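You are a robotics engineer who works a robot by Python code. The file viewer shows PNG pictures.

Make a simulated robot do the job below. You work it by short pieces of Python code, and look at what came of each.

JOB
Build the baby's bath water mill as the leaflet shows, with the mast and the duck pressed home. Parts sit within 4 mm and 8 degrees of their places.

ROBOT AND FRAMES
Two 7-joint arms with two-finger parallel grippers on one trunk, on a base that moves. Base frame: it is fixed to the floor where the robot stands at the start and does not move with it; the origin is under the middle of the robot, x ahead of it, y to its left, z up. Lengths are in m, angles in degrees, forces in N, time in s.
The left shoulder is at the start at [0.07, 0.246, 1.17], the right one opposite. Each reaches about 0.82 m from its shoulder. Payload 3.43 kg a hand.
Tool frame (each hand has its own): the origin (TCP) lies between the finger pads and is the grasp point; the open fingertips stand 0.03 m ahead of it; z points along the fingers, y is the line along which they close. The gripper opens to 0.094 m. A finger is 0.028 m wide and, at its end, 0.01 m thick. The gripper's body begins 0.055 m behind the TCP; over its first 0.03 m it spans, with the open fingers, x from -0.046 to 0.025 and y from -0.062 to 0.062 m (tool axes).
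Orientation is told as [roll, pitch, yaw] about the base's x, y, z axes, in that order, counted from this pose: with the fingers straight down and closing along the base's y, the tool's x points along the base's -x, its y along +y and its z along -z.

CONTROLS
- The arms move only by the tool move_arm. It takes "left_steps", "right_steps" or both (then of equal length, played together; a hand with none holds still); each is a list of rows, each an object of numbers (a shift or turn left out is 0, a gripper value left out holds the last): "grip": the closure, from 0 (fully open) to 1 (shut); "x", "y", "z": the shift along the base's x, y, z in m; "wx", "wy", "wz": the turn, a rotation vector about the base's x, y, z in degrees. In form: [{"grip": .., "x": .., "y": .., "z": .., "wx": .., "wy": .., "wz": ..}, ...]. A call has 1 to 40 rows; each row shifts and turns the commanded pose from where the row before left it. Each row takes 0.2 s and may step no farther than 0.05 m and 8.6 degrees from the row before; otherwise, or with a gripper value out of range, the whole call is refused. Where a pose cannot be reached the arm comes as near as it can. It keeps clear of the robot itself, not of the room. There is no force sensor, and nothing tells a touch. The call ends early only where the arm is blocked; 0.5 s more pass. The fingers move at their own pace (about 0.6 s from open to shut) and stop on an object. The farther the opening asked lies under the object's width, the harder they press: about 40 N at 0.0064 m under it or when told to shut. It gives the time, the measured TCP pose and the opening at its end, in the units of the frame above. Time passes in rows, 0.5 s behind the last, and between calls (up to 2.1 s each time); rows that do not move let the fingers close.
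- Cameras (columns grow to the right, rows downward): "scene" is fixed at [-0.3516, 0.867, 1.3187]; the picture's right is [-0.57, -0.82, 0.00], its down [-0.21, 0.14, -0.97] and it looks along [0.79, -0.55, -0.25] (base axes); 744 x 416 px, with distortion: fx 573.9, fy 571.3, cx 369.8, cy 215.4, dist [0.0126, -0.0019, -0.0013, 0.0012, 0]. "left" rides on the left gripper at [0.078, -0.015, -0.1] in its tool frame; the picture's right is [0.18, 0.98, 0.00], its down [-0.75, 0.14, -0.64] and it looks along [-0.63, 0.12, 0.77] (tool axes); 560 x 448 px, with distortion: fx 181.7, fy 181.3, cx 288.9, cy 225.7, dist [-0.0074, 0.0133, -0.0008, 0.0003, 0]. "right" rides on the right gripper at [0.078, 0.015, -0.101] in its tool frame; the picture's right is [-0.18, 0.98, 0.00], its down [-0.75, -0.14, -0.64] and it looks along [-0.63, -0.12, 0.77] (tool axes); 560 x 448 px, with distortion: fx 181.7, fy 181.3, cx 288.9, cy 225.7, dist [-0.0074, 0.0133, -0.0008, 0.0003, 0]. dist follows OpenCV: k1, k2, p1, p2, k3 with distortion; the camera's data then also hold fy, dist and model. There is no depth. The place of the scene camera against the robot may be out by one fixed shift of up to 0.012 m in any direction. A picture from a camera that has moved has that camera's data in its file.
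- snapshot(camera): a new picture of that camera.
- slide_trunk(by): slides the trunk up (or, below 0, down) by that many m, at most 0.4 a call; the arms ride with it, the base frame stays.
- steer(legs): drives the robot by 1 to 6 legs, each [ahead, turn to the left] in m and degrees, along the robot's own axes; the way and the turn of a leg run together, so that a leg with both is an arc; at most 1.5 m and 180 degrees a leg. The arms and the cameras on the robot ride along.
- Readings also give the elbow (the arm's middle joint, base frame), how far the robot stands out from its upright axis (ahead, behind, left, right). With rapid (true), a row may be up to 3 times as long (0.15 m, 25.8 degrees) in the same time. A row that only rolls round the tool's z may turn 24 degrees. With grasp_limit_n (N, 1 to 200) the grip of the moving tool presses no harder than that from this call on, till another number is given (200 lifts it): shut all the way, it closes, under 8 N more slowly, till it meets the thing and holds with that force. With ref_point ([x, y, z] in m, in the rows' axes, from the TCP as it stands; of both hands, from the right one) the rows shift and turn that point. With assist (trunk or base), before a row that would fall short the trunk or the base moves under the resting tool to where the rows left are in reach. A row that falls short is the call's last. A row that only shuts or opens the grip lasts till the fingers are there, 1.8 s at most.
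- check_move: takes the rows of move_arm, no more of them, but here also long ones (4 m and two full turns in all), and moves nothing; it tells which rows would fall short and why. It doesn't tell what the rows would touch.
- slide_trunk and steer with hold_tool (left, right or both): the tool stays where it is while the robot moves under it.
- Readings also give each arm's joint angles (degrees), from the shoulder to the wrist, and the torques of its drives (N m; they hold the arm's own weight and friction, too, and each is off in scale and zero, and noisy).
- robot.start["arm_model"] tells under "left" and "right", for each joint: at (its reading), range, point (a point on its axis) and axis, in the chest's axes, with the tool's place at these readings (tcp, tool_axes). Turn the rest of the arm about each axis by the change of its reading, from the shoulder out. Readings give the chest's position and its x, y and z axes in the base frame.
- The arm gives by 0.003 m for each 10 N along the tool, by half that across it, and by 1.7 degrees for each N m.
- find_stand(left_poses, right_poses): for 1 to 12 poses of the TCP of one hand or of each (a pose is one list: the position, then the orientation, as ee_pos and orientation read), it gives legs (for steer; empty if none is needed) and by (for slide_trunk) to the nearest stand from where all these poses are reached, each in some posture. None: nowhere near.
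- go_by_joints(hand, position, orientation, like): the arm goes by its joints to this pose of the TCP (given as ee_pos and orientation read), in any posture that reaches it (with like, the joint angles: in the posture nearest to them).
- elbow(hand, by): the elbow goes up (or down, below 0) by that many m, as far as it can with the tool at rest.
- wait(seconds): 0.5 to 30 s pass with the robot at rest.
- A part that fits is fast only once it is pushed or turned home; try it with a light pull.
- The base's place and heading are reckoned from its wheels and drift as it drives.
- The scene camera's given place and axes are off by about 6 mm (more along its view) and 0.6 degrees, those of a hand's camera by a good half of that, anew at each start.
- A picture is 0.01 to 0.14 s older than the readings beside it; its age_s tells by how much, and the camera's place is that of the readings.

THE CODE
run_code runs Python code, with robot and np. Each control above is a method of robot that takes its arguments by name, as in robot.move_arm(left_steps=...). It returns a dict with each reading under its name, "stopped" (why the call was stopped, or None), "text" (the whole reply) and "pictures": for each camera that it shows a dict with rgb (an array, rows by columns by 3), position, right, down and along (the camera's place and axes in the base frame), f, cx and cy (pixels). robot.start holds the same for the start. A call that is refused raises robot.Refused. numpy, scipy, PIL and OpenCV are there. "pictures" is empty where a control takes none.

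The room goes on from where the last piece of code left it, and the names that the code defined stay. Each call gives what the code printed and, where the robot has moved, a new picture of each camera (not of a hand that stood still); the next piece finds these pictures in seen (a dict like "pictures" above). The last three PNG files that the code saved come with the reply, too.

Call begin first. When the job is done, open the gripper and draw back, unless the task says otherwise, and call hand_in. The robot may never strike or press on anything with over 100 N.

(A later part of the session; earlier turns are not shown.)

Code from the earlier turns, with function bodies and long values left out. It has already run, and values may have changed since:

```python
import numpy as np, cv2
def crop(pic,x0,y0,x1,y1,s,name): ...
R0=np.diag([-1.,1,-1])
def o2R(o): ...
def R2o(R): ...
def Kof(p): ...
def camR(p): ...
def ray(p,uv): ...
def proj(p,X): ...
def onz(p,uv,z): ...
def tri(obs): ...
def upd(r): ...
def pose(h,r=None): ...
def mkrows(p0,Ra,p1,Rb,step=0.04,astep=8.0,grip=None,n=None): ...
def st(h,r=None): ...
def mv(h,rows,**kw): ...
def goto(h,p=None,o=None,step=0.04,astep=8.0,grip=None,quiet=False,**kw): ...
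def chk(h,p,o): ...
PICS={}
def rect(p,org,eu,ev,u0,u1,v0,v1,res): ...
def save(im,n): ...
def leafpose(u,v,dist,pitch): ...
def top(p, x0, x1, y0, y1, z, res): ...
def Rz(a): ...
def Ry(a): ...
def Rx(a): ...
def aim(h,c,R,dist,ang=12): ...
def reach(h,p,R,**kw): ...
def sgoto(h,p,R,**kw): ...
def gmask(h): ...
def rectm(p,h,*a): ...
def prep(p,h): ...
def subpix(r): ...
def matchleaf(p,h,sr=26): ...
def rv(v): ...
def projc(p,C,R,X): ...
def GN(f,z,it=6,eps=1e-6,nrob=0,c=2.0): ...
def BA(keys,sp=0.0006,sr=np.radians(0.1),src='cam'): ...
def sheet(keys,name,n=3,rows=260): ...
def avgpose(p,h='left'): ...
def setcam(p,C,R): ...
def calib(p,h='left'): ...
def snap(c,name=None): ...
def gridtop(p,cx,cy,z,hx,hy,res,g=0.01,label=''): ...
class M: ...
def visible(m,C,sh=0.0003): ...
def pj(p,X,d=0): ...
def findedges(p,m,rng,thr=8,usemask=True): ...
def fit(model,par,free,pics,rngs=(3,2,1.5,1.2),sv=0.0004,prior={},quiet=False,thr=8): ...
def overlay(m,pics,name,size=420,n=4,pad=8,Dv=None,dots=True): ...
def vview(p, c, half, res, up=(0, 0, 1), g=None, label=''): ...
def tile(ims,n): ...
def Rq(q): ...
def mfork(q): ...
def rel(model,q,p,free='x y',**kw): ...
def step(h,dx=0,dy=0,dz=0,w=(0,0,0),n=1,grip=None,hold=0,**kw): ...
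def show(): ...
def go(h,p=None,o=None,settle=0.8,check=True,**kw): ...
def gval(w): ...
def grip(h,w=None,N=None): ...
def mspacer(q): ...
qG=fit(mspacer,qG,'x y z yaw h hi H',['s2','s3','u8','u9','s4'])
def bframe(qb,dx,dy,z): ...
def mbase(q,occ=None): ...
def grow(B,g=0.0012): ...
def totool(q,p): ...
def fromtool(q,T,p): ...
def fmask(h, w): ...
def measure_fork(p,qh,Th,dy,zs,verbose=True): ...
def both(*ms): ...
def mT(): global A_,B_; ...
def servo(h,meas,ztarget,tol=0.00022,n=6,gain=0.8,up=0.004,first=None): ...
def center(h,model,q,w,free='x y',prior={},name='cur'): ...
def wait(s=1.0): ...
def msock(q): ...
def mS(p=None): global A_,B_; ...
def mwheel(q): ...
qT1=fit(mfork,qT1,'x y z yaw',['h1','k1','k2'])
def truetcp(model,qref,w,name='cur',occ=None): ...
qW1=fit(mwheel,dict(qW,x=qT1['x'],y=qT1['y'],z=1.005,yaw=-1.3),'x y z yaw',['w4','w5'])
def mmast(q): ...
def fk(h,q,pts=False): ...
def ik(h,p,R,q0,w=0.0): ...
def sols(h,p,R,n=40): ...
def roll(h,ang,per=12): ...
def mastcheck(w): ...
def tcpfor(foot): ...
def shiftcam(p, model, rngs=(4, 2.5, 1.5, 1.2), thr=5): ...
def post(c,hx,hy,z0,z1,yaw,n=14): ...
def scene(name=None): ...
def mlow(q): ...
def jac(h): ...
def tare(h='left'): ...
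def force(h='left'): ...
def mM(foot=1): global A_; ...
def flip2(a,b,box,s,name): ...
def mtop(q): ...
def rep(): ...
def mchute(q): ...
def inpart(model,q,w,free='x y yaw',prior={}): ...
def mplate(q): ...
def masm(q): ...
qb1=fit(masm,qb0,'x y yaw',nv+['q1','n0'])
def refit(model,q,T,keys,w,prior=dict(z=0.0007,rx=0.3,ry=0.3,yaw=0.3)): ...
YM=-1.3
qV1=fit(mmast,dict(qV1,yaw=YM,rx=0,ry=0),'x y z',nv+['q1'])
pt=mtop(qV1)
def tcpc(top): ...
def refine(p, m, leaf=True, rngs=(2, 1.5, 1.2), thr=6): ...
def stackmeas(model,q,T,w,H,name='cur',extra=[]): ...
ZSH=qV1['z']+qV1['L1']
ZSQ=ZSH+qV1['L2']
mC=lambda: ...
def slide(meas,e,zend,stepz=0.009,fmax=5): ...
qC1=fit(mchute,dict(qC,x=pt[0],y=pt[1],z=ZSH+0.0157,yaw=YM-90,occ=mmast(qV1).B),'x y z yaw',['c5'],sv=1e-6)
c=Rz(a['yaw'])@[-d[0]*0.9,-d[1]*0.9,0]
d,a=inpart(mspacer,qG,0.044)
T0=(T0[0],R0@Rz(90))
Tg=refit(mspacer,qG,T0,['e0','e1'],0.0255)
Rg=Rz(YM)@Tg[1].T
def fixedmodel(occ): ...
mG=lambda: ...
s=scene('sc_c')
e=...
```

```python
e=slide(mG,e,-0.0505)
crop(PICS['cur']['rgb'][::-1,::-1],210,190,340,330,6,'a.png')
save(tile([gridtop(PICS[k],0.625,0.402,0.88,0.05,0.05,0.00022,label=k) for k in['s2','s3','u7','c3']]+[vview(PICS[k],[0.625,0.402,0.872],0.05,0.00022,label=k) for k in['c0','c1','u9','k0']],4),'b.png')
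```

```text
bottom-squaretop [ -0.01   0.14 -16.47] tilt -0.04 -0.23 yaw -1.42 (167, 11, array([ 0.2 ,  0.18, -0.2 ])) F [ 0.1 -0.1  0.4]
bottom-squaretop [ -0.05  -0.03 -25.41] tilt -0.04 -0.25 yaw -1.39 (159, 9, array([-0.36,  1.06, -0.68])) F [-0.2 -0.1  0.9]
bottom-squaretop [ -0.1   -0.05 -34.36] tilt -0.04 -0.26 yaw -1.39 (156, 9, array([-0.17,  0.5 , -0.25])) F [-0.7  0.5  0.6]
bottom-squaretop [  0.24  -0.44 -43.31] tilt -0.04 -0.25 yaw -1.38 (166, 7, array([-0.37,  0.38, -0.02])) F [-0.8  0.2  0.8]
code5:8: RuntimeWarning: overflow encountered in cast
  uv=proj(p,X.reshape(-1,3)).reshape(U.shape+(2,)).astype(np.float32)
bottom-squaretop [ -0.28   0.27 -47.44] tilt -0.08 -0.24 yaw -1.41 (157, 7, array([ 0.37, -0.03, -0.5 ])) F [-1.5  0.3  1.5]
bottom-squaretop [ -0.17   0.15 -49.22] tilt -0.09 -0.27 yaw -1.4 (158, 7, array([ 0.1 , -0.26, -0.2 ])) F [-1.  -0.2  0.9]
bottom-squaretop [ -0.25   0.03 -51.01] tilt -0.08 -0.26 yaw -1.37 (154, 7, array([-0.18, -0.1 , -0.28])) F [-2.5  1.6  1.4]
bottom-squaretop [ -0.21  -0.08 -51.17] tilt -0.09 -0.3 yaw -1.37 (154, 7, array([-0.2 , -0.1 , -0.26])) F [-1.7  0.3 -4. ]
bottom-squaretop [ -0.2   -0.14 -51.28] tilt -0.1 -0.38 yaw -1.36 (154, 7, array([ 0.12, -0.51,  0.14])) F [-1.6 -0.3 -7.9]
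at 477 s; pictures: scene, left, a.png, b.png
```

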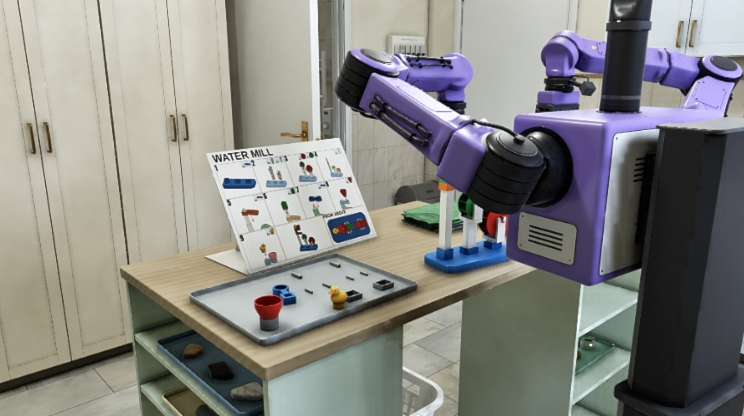

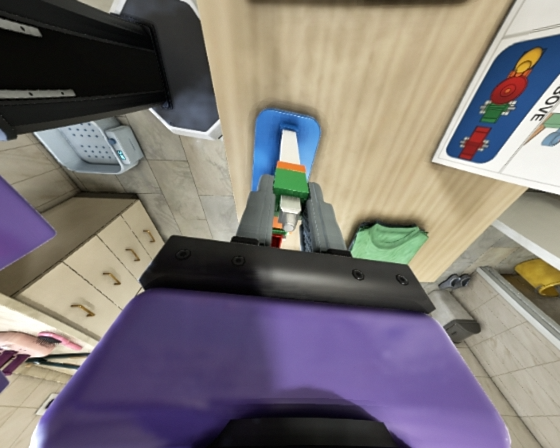

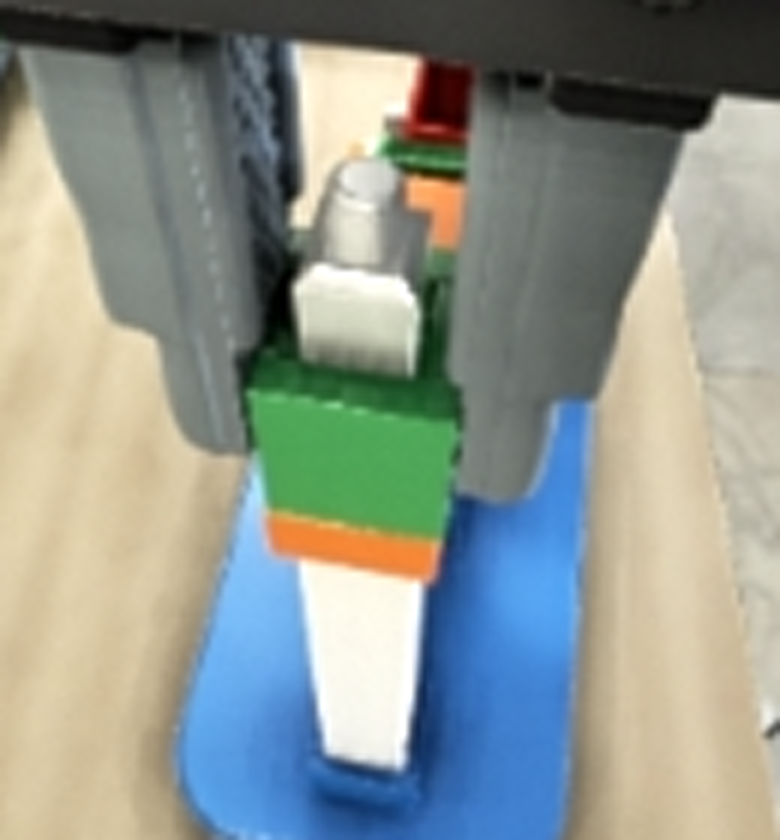

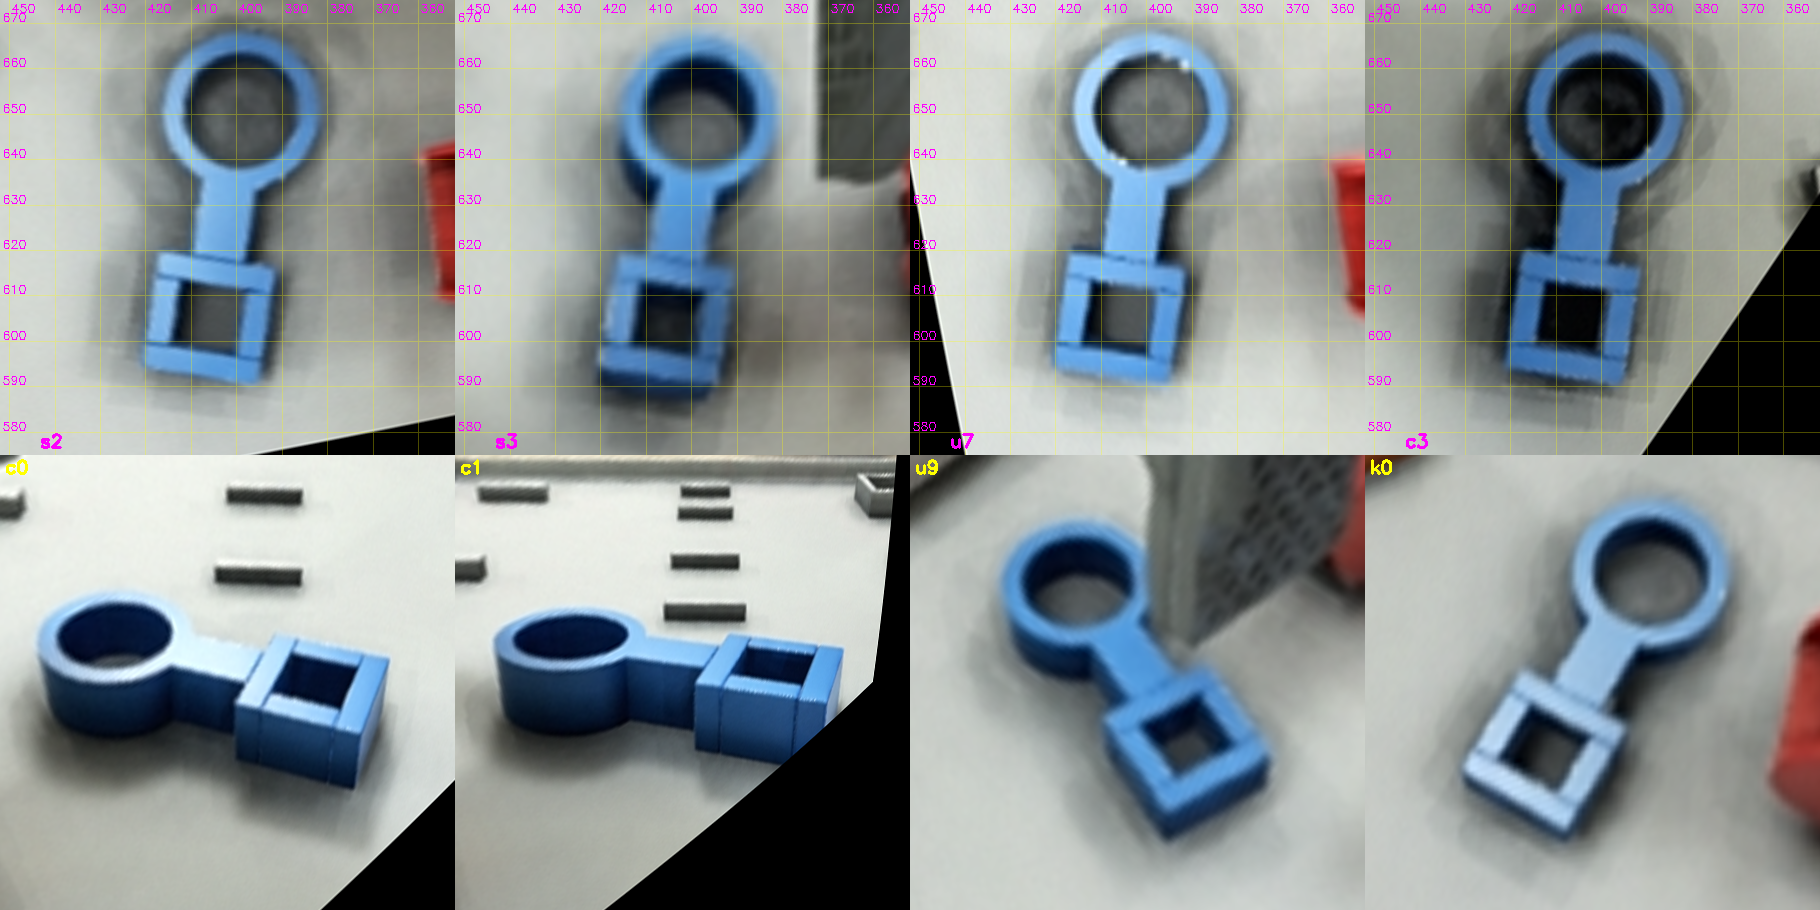

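```python
step('left',0,0,0.0035,n=2);wait(0.5)
grip('left',0.044)
step('left',dz=0.075,n=6);wait(0.6)
p=snap('left','e2');p['mask']=fmask('left',0.044)
def marm(q):
    m=M((q['x'],q['y'],q['z']),Rq(q));h=q['h'];hi=q['hi'];D=q['D'];H=q['H']
    m.rect(0,0,0,hi,hi,8);m.box((-h,-h,-H),(h,h,0),n=7,nv=4)
    m.circ((D,0,q['zr']),q['ri'],2,28);m.circ((D,0,q['zr']),q['ro'],2,28,-150,155);m.circ((D,0,q['zb']),q['ro'],2,28,-150,155)
    for s in(-1,1): m.seg((h,s*q['wn'],q['zn']),(D-q['ro'],s*q['wn'],q['zn']),6)
    m.occ((h,-q['wn'],-H),(D-q['ri']-0.001,q['wn'],q['zn']))
    for k in range(6):
        c=np.cos(np.radians(15))*q['ro'];sn=np.sin(np.radians(15))*q['ro']
        m.B.append((m.o+m.R@[D,0,0],m.R@Rz(30*k),np.array([-c,-sn-.0004,q['zb']]),np.array([c,sn+.0004,q['zr']])))
    m.B+=q.get('occ',[]);return m.done()
qA=dict(x=0.605,y=0.406,z=0.8795,yaw=-8,rx=0,ry=0,h=0.0129,hi=0.0074,H=0.016,D=0.046,zr=-0.0005,zb=-0.016,ri=0.0125,ro=0.017,wn=0.006,zn=-0.001)
av=['s2','s3','u7','c3','c0','c1','k0','u8']
qA=fit(marm,qA,'x y z yaw',av,rngs=(4,3,2));qA=fit(marm,qA,'x y z yaw h hi H D zr zb ri ro wn zn',av)
overlay(marm(qA),av,'a.png',size=430,n=4,Dv=fit.D)
go('left',[0.60,0.2,1.18],None,settle=0.5)
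go('left',[qA['x'],qA['y'],1.02],[0,0,qA['yaw']],settle=0.5)
```

```text
left width 0.0435
n [155, 159, 149, 165, 161, 154, 166, 156] med px 0.18 view shift max 0.67
  x 605.30±0.14, y 406.11±0.15, z 880.57±0.19, yaw -9.01±0.04
n [151, 156, 141, 165, 160, 151, 155, 157] med px 0.13 view shift max 0.63
  x 605.33±0.14, y 405.84±0.16, z 879.53±0.32, yaw -8.87±0.04, h 12.93±0.02, hi 7.44±0.02, H 15.64±0.08, D 46.12±0.07, zr 0.16±0.05, zb -15.87±0.09, ri 12.70±0.03, ro 17.03±0.03, wn 6.02±0.04, zn 0.01±0.06
left t 483.5 pos [0.6017, 0.2007, 1.1797] ori [0.1, 0.0, -91.4] w 0.0435 q [126.8, 48.6, 78.3, 101.5, -18.6, -126.2, 6.2] chest [0.1404, 0.0005, 1.1688]
left t 486.7 pos [0.6027, 0.4047, 1.0185] ori [-0.3, -0.1, -9.1] w 0.0435 q [125.9, 77.6, 56.7, 105.5, -47.0, -109.4, 51.7] chest [0.1405, 0.0005, 1.1685]
at 487 s; pictures: scene, left, a.png
```

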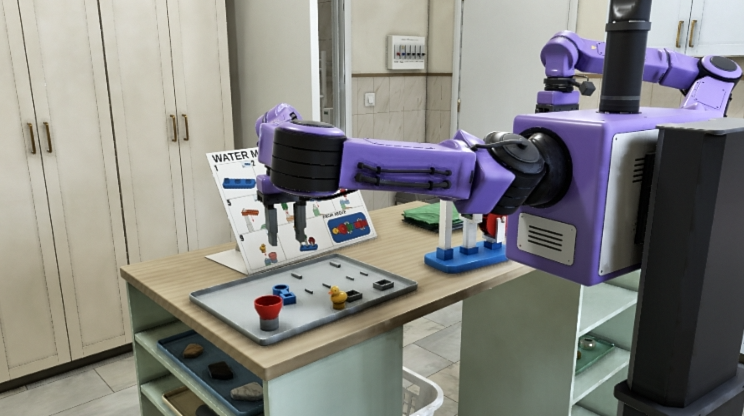

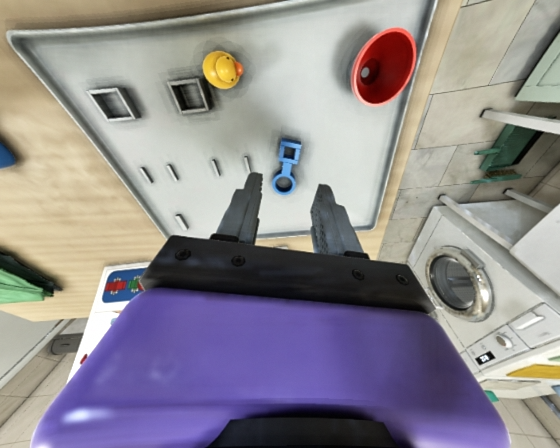

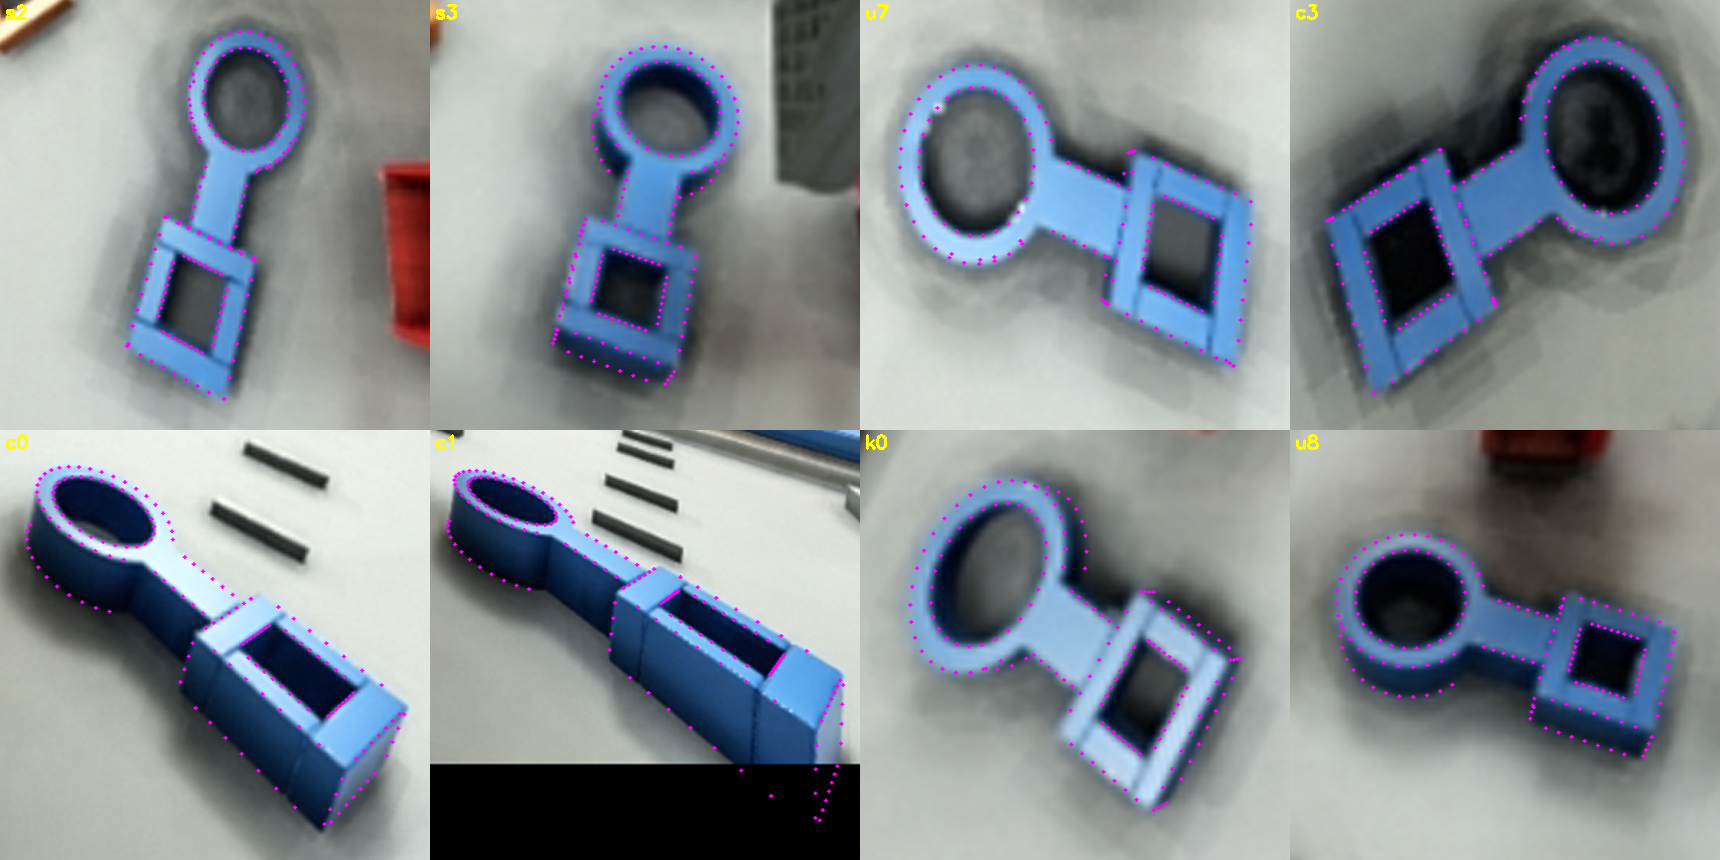

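```python
go('left',[qA['x'],qA['y'],0.928],[0,0,qA['yaw']],step=0.02)
tare();d,a=inpart(marm,qA,0.044)
c=Rz(a['yaw'])@[-d[0],-d[1],0];step('left',c[0],c[1],0.017-d[2],n=6);wait(0.8)
d,a=inpart(marm,qA,0.044)
if abs(d[1])>0.0007:
    c=Rz(a['yaw'])@[0,-d[1]*0.9,0];step('left',c[0],c[1],0);wait(0.7);d,a=inpart(marm,qA,0.044)
T0=(totool(a,PICS['cur'])[0],R0.copy());T0[0][1]=0.0002
grip('left',None,20)
p=snap('left','f0')
step('left',dz=0.012,n=3);step('left',dz=0.12,n=4);wait(0.6)
p=snap('left','f1')
Ta=refit(marm,qA,T0,['f0','f1'],0.0255)
overlay(marm(fromtool(qA,Ta,PICS['f1'])),['f1'],'a.png',size=700,pad=25)
```

```text
left t 489.0 pos [0.6064, 0.4052, 0.93] ori [0.1, 0.1, -8.7] w 0.0435 q [115.8, 76.3, 53.4, 104.6, -59.4, -92.7, 45.0] chest [0.1408, 0.0002, 1.1657]
tcp in part frame [ 0.9  -0.26 50.09] yaw -9.2 [ 0.08  0.1  -8.73] part [605.3, 406.4, 879.5] F [0. 0. 0.]
tcp in part frame [ 0.78  0.32 16.64] yaw -9.0 [ 0.1   0.07 -8.7 ] part [605.3, 405.8, 879.5] F [-0.6  0.1  0.4]
left width 0.0257
n [75] med px 0.16 view shift max 0.00
  x 606.28±0.23, y 407.10±0.11, z 879.49±0.38, yaw -8.97±0.18, rx -0.01±0.28, ry 0.02±0.22
f0 [ 0.5203  0.1239 16.7912] [ 0.1263 -0.0523  0.2569]
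n [80] med px 0.25 view shift max 0.00
  x 604.67±0.22, y 406.32±0.08, z 1011.76±0.38, yaw -9.01±0.16, rx -0.07±0.28, ry -0.10±0.22
f1 [ 0.7518  0.1683 16.5136] [ 0.1185 -0.2131  0.2887]
at 496 s; pictures: scene, left, a.png
```

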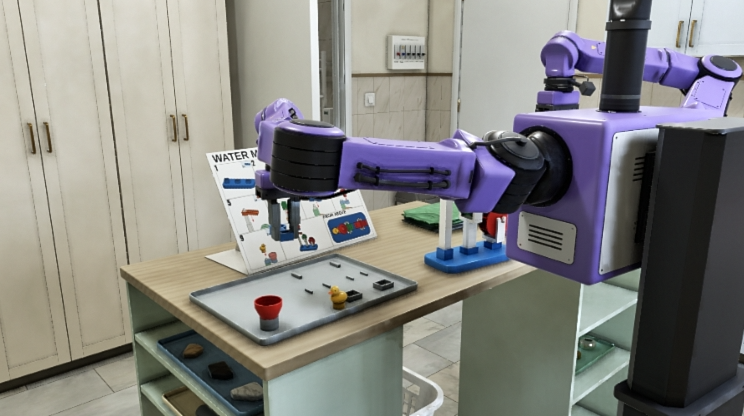

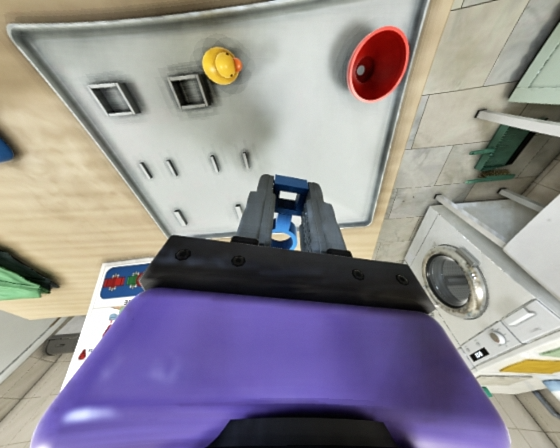

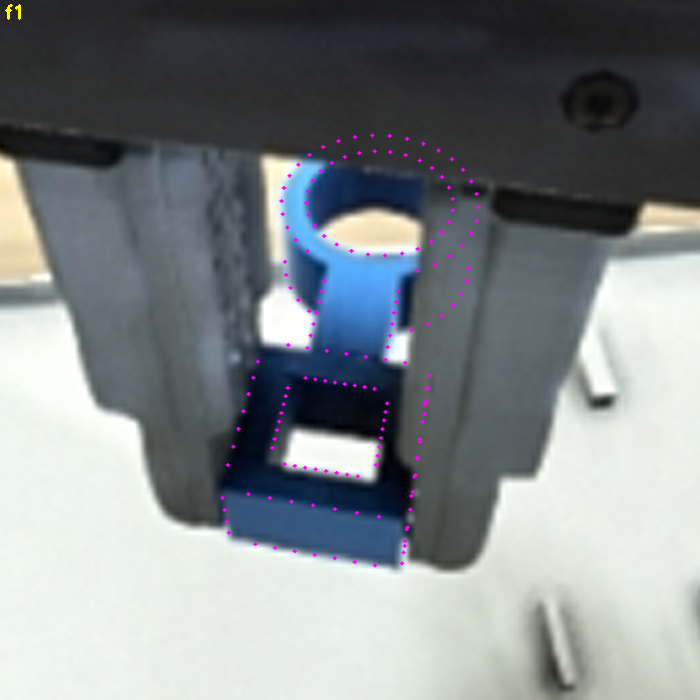

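```python
Ra_=Rz(YM-90)@Ta[1].T;print(R2o(Ra_))
ZG=ZSQ-0.0512+0.0363
qG1=dict(qG,x=pt[0],y=pt[1],z=ZG,yaw=YM)
def fixedmodel(occ):
    mc=mchute(dict(qC1,x=pt[0],y=pt[1],z=ZSH+0.0155,yaw=YM-90));mg=mspacer(qG1)
    m=both(mmast(dict(qV1,zlo=0.026,a=0.0102,b=0.0072)),masm(qb1),mc,mg);m.B=mmast(qV1).B+mfork(qT1).B+mwheel(qW1).B+mbase(qb1).B+mc.B+mg.B+occ;return m
go('left',[0.60,0.28,1.14],[0,0,-60],settle=0.5)
go('left',[0.595,0.12,1.19],Ra_,settle=0.5)
go('left',pt+[0,0,0.0157+0.02]-Ra_@Ta[0],Ra_,step=0.025)
mA=lambda: stackmeas(marm,qA,Ta,0.0255,0.0157)
tare();e=mA()
overlay(fixedmodel(marm(fromtool(qA,Ta,PICS['cur'])).B),['cur'],'b.png',size=800,pad=10)
step('left',-e[0],-e[1],0.016-e[2],n=4);wait(0.7);tare();e=mA()
step('left',-0.6*e[0],-0.6*e[1],0.004-e[2],n=4);wait(0.7);e=mA()
e=servo('left',mA,0.0025,first=e,gain=0.5,tol=0.00035,n=5)
step('left',-0.3*e[0],-0.3*e[1],-0.0055,n=5);wait(0.7);e=mA()
if force()[2]>-3.5:
    step('left',0,0,-0.004,n=4);wait(0.7);e=mA()
crop(PICS['cur']['rgb'][::-1,::-1],230,205,310,305,9,'a.png')
```

```text
[  0.1227   0.1324 -91.0271]
left t 498.5 pos [0.6007, 0.2799, 1.1407] ori [0.2, 0.0, -60.0] w 0.0257 q [129.1, 61.2, 70.3, 106.3, -25.6, -123.5, 26.5] chest [0.1398, 0.0003, 1.1716]
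left t 500.5 pos [0.5952, 0.1209, 1.1901] ori [0.0, 0.4, -91.1] w 0.0257 q [127.0, 36.4, 80.0, 97.9, -17.0, -122.3, 12.2] chest [0.141, -0.0004, 1.1698]
left t 502.8 pos [0.5898, 0.001, 1.1791] ori [0.0, 0.0, -91.2] w 0.0257 q [123.3, 17.2, 83.2, 87.4, -19.4, -116.6, 17.5] chest [0.1408, -0.0001, 1.1706]
bottom-squaretop [-0.43 -0.28 31.18] tilt -0.11 0.13 yaw -91.27 (219, 16, array([ 0.1 ,  0.45, -0.37])) F [0. 0. 0.]
bottom-squaretop [ 0.78 -0.4  16.31] tilt -0.13 0.2 yaw -91.23 (205, 15, array([-0.29,  0.36, -0.58])) F [0. 0. 0.]
bottom-squaretop [-0.12 -0.05  3.77] tilt -0.06 0.17 yaw -91.25 (200, 10, array([ 0.62,  0.68, -0.36])) F [ 0.4 -0.2 -0.7]
bottom-squaretop [ 0.47 -0.25  3.27] tilt -0.11 0.2 yaw -91.25 (193, 11, array([ 0.11,  0.1 , -0.36])) F [-0.   0.4  0.3]
bottom-squaretop [-0.55  0.5   2.04] tilt -0.12 0.16 yaw -91.26 (193, 10, array([ 0.35,  0.3 , -0.33])) F [-0.7  0.4 -0.5]
bottom-squaretop [-0.07 -0.29  2.25] tilt -0.05 0.12 yaw -91.25 (194, 10, array([ 0.61, -0.12,  0.29])) F [-0.1 -0.   0.1]
bottom-squaretop [ 0.11 -0.24 -3.46] tilt -0.07 0.17 yaw -91.25 (182, 10, array([ 0.6 ,  0.14, -0.25])) F [-0.3  0.3  0.2]
bottom-squaretop [-0.02 -0.28 -7.57] tilt -0.08 0.16 yaw -91.26 (190, 9, array([1.26, 0.03, 0.03])) F [-0.6  0.5 -0.1]
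at 517 s; pictures: scene, left, b.png, a.png
```

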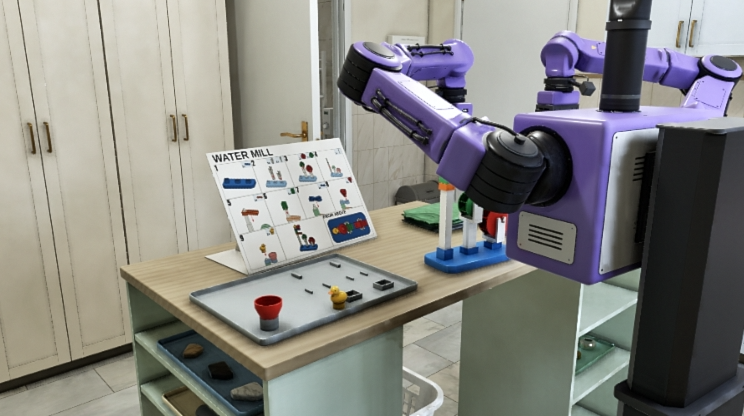

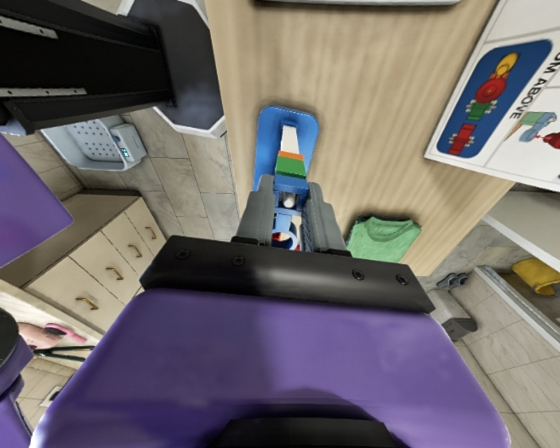

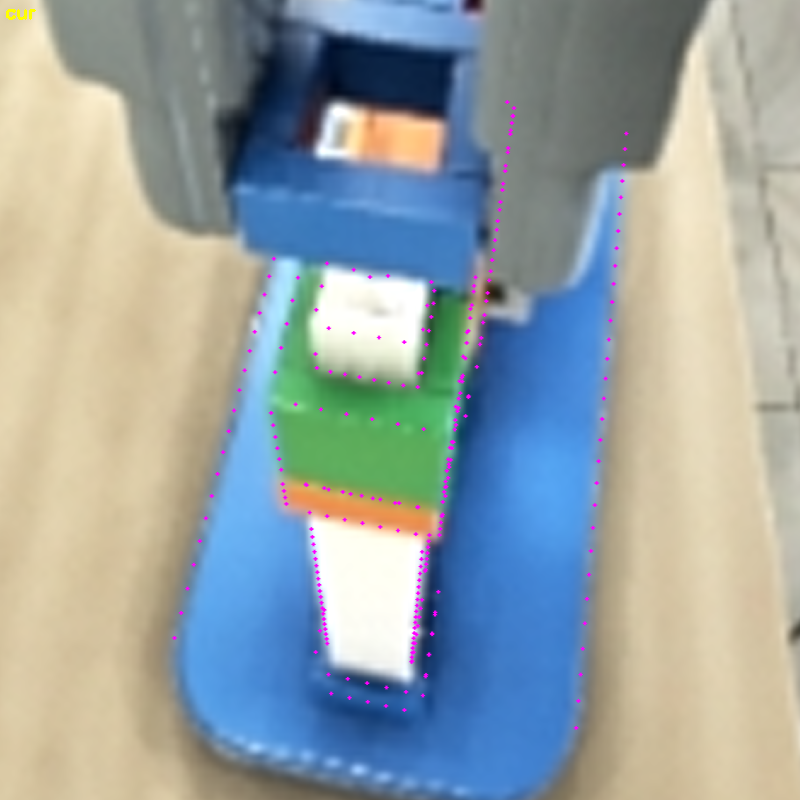

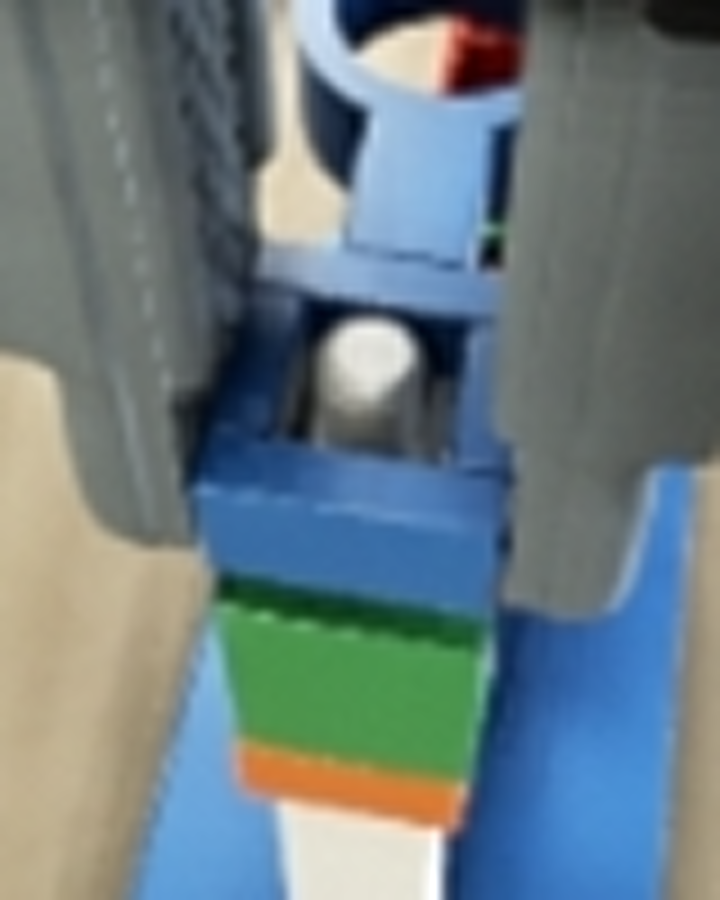

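```python
e=slide(mA,e,ZG-ZSQ)
ZA=ZSQ+e[2]+0.0157;print('arm top',ZA)
step('left',0,0,0.003,n=2);wait(0.5)
grip('left',0.05)
step('left',dz=0.06,n=5);wait(0.6)
p=snap('left','f2');p['mask']=fmask('left',0.05)
qA1=fit(marm,dict(qA,x=pt[0],y=pt[1],z=ZA,yaw=YM-90,occ=mmast(qV1).B),'x y yaw',['f2'],sv=1e-6)
overlay(marm(qA1),['f2'],'a.png',size=700,pad=25)
save(tile([gridtop(PICS[k],0.51,0.487,0.918,0.04,0.04,0.0002,label=k) for k in['s3','u9','c3','f1']]+[vview(PICS[k],[0.51,0.487,0.893],0.04,0.0002,label=k) for k in['s4','s5','e0','c2']],4),'b.png')
save(tile([gridtop(PICS[k],0.533,0.338,0.89,0.03,0.03,0.00015,label=k) for k in['s4','u9','k0','f1']]+[vview(PICS[k],[0.533,0.338,0.885],0.03,0.00015,label=k) for k in['s3','m0','e0','u7']],4),'c.png')
```

```text
bottom-squaretop [ -0.03  -0.2  -11.82] tilt -0.11 0.16 yaw -91.25 (184, 9, array([ 0.65, -0.01, -0.07])) F [ 0.3 -0.3 -0.7]
bottom-squaretop [  0.24  -0.25 -13.36] tilt -0.1 0.2 yaw -91.23 (186, 10, array([ 0.15,  0.26, -0.05])) F [0.  0.1 0. ]
bottom-squaretop [  0.41  -0.21 -15.01] tilt -0.09 0.17 yaw -91.27 (177, 10, array([ 0.4 , -0.36, -0.33])) F [ 0.1 -0.5 -1.4]
bottom-squaretop [  0.09  -0.17 -14.97] tilt -0.14 0.12 yaw -91.24 (178, 9, array([0.43, 0.06, 0.24])) F [-0.8  0.  -5.1]
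arm top 1.1156107659079595
left width 0.0496
n [151] med px 0.33 view shift max 0.00
  x 590.76±0.06, y 3.27±0.08, yaw -90.89±0.13
at 527 s; pictures: scene, left, a.png, b.png, c.png
```

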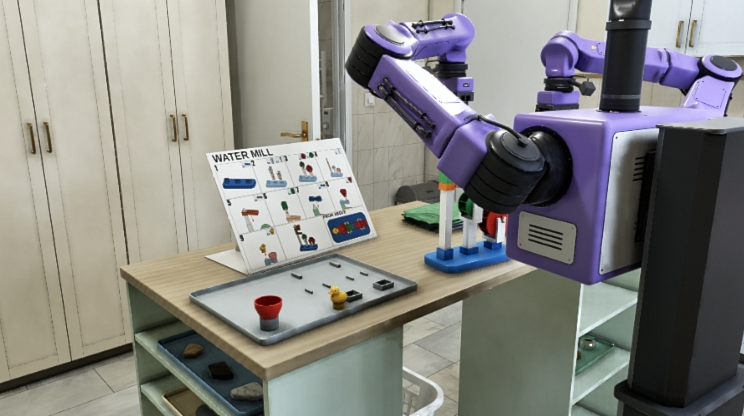

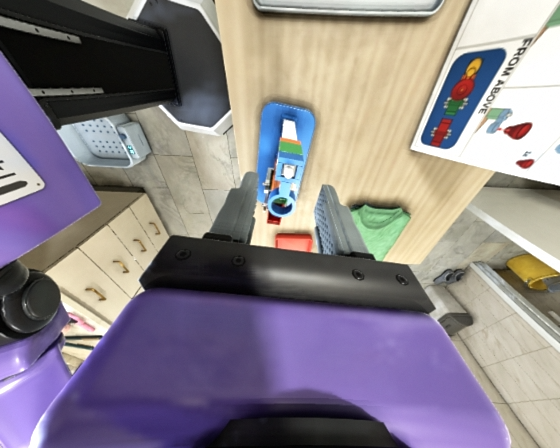

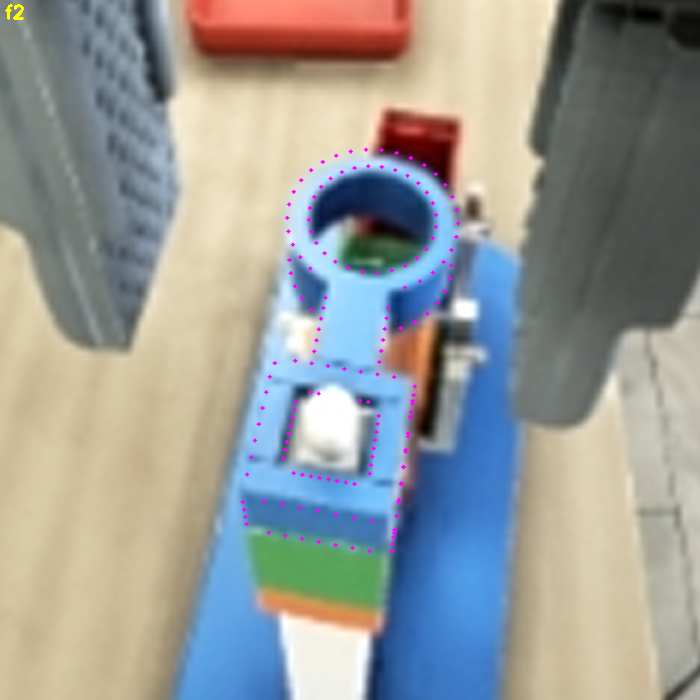

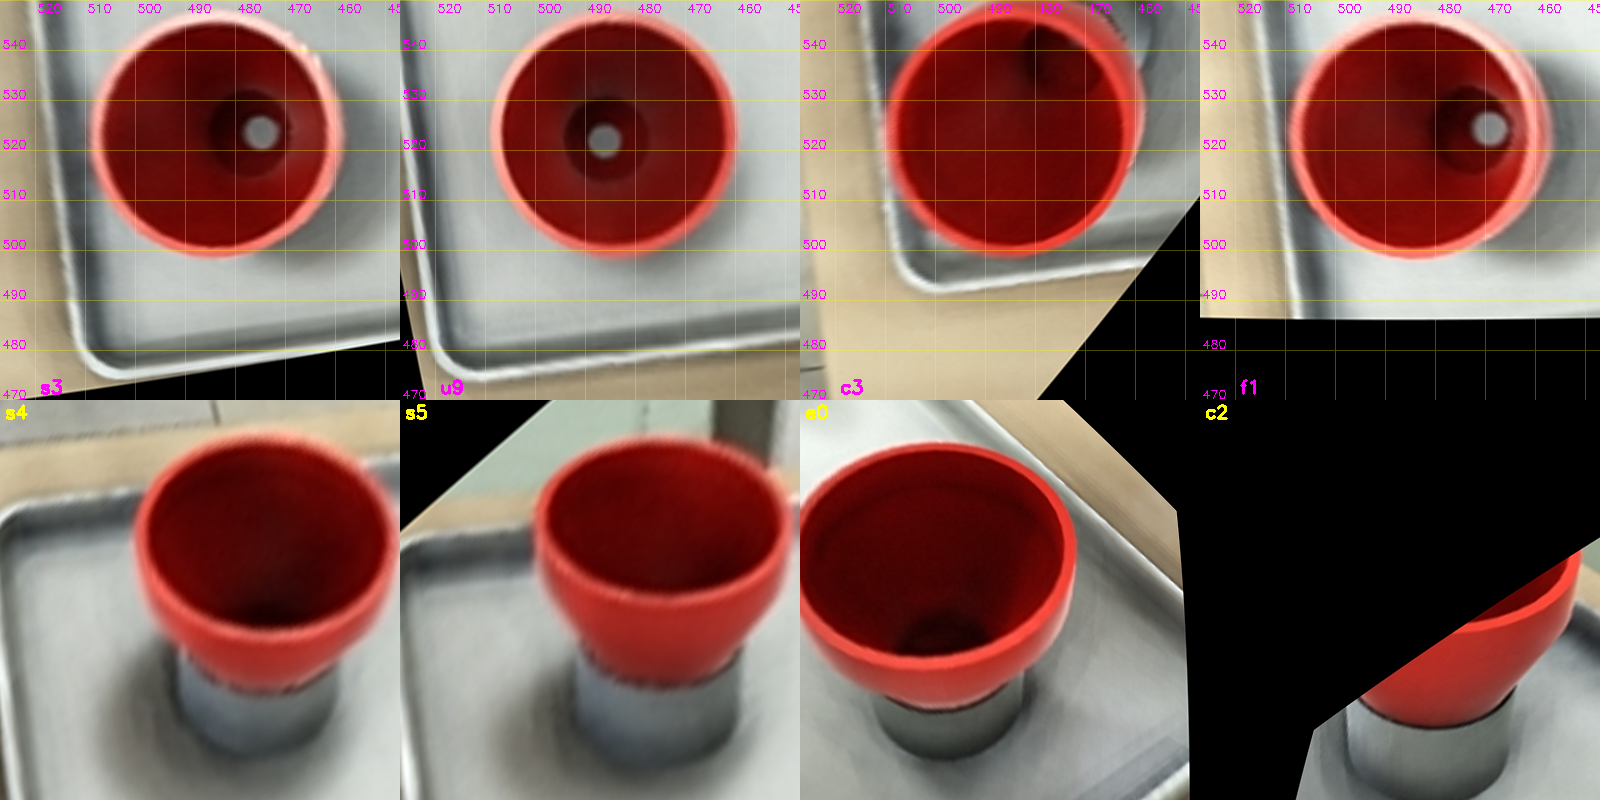

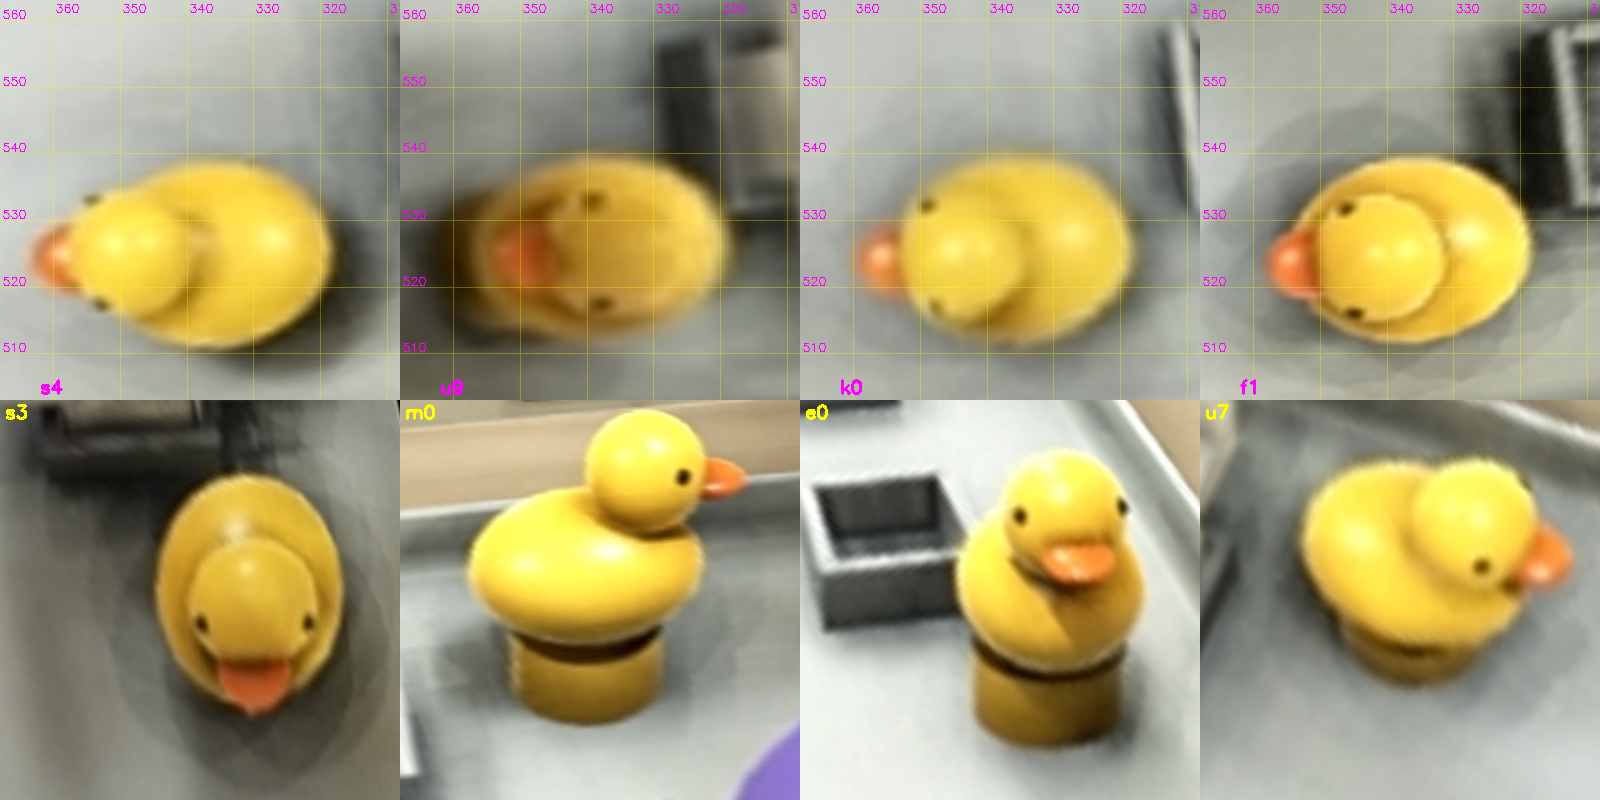

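```python
def mfun(q):
    m=M((q['x'],q['y'],q['z']),Rq(q));m.circ((0,0,0),q['ro'],2,48);m.circ((0,0,0),q['ri'],2,48);m.B+=q.get('occ',[]);return m.done()
qF=dict(x=0.523,y=0.484,z=0.918,rx=0,ry=0,yaw=0,ro=0.0248,ri=0.0225)
fv=['s3','u9','u8','c3','f1','s4','e0','e1']
qF=fit(mfun,qF,'x y z',fv,rngs=(3,2));qF=fit(mfun,qF,'x y z rx ry ro ri',fv)
overlay(mfun(qF),fv,'a.png',size=400,n=4,Dv=fit.D)
go('left',[0.58,0.2,1.19],None,settle=0.5,grip=gval(0.07))
go('left',[qF['x'],qF['y'],1.04],[0,0,-91.3],settle=0.5)
go('left',[qF['x'],qF['y'],0.97],[0,0,-91.3],step=0.02)
tare();d,a=inpart(mfun,qF,0.07,'x y')
step('left',-d[0],-d[1],0.013-d[2],n=6);wait(0.8)
d,a=inpart(mfun,qF,0.07,'x y')
overlay(mfun(a),['cur'],'b.png',size=700,pad=35)
crop(scene(),220,230,320,350,7,'c.png')
```

```text
n [96, 96, 83, 95, 90, 95, 56, 94] med px 0.18 view shift max 1.33
  x 523.07±0.15, y 484.52±0.15, z 917.43±0.17
n [92, 96, 91, 92, 87, 87, 94, 92] med px 0.12 view shift max 0.85
  x 523.08±0.15, y 485.11±0.15, z 916.01±0.31, rx -0.01±0.11, ry 0.19±0.11, ro 24.92±0.04, ri 22.77±0.04
left t 529.2 pos [0.579, 0.1995, 1.1896] ori [-0.1, -0.1, -91.0] w 0.0694 q [129.6, 50.5, 78.4, 105.4, -15.3, -127.5, 9.7] chest [0.1394, 0.0004, 1.1685]
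left t 532.1 pos [0.5251, 0.4844, 1.0396] ori [-0.2, 0.0, -91.2] w 0.0694 q [123.1, 98.6, 69.7, 112.3, -42.6, -129.9, -29.6] chest [0.1395, 0.0002, 1.1687]
left t 534.2 pos [0.5221, 0.4846, 0.9715] ori [0.5, 0.0, -91.1] w 0.0694 q [119.5, 101.4, 62.0, 114.0, -57.7, -113.3, -40.1] chest [0.141, -0.0012, 1.1728]
tcp in part frame [-0.67 -0.28 55.55] yaw 0 [  0.54   0.07 -91.08] part [523.1, 484.8, 916.0] F [0. 0. 0.]
tcp in part frame [-1.47  0.54 12.62] yaw 0 [  0.55   0.06 -91.08] part [523.4, 484.7, 916.0] F [ 0.1  0.1 -0.2]
at 537 s; pictures: scene, left, a.png, b.png, c.png
```

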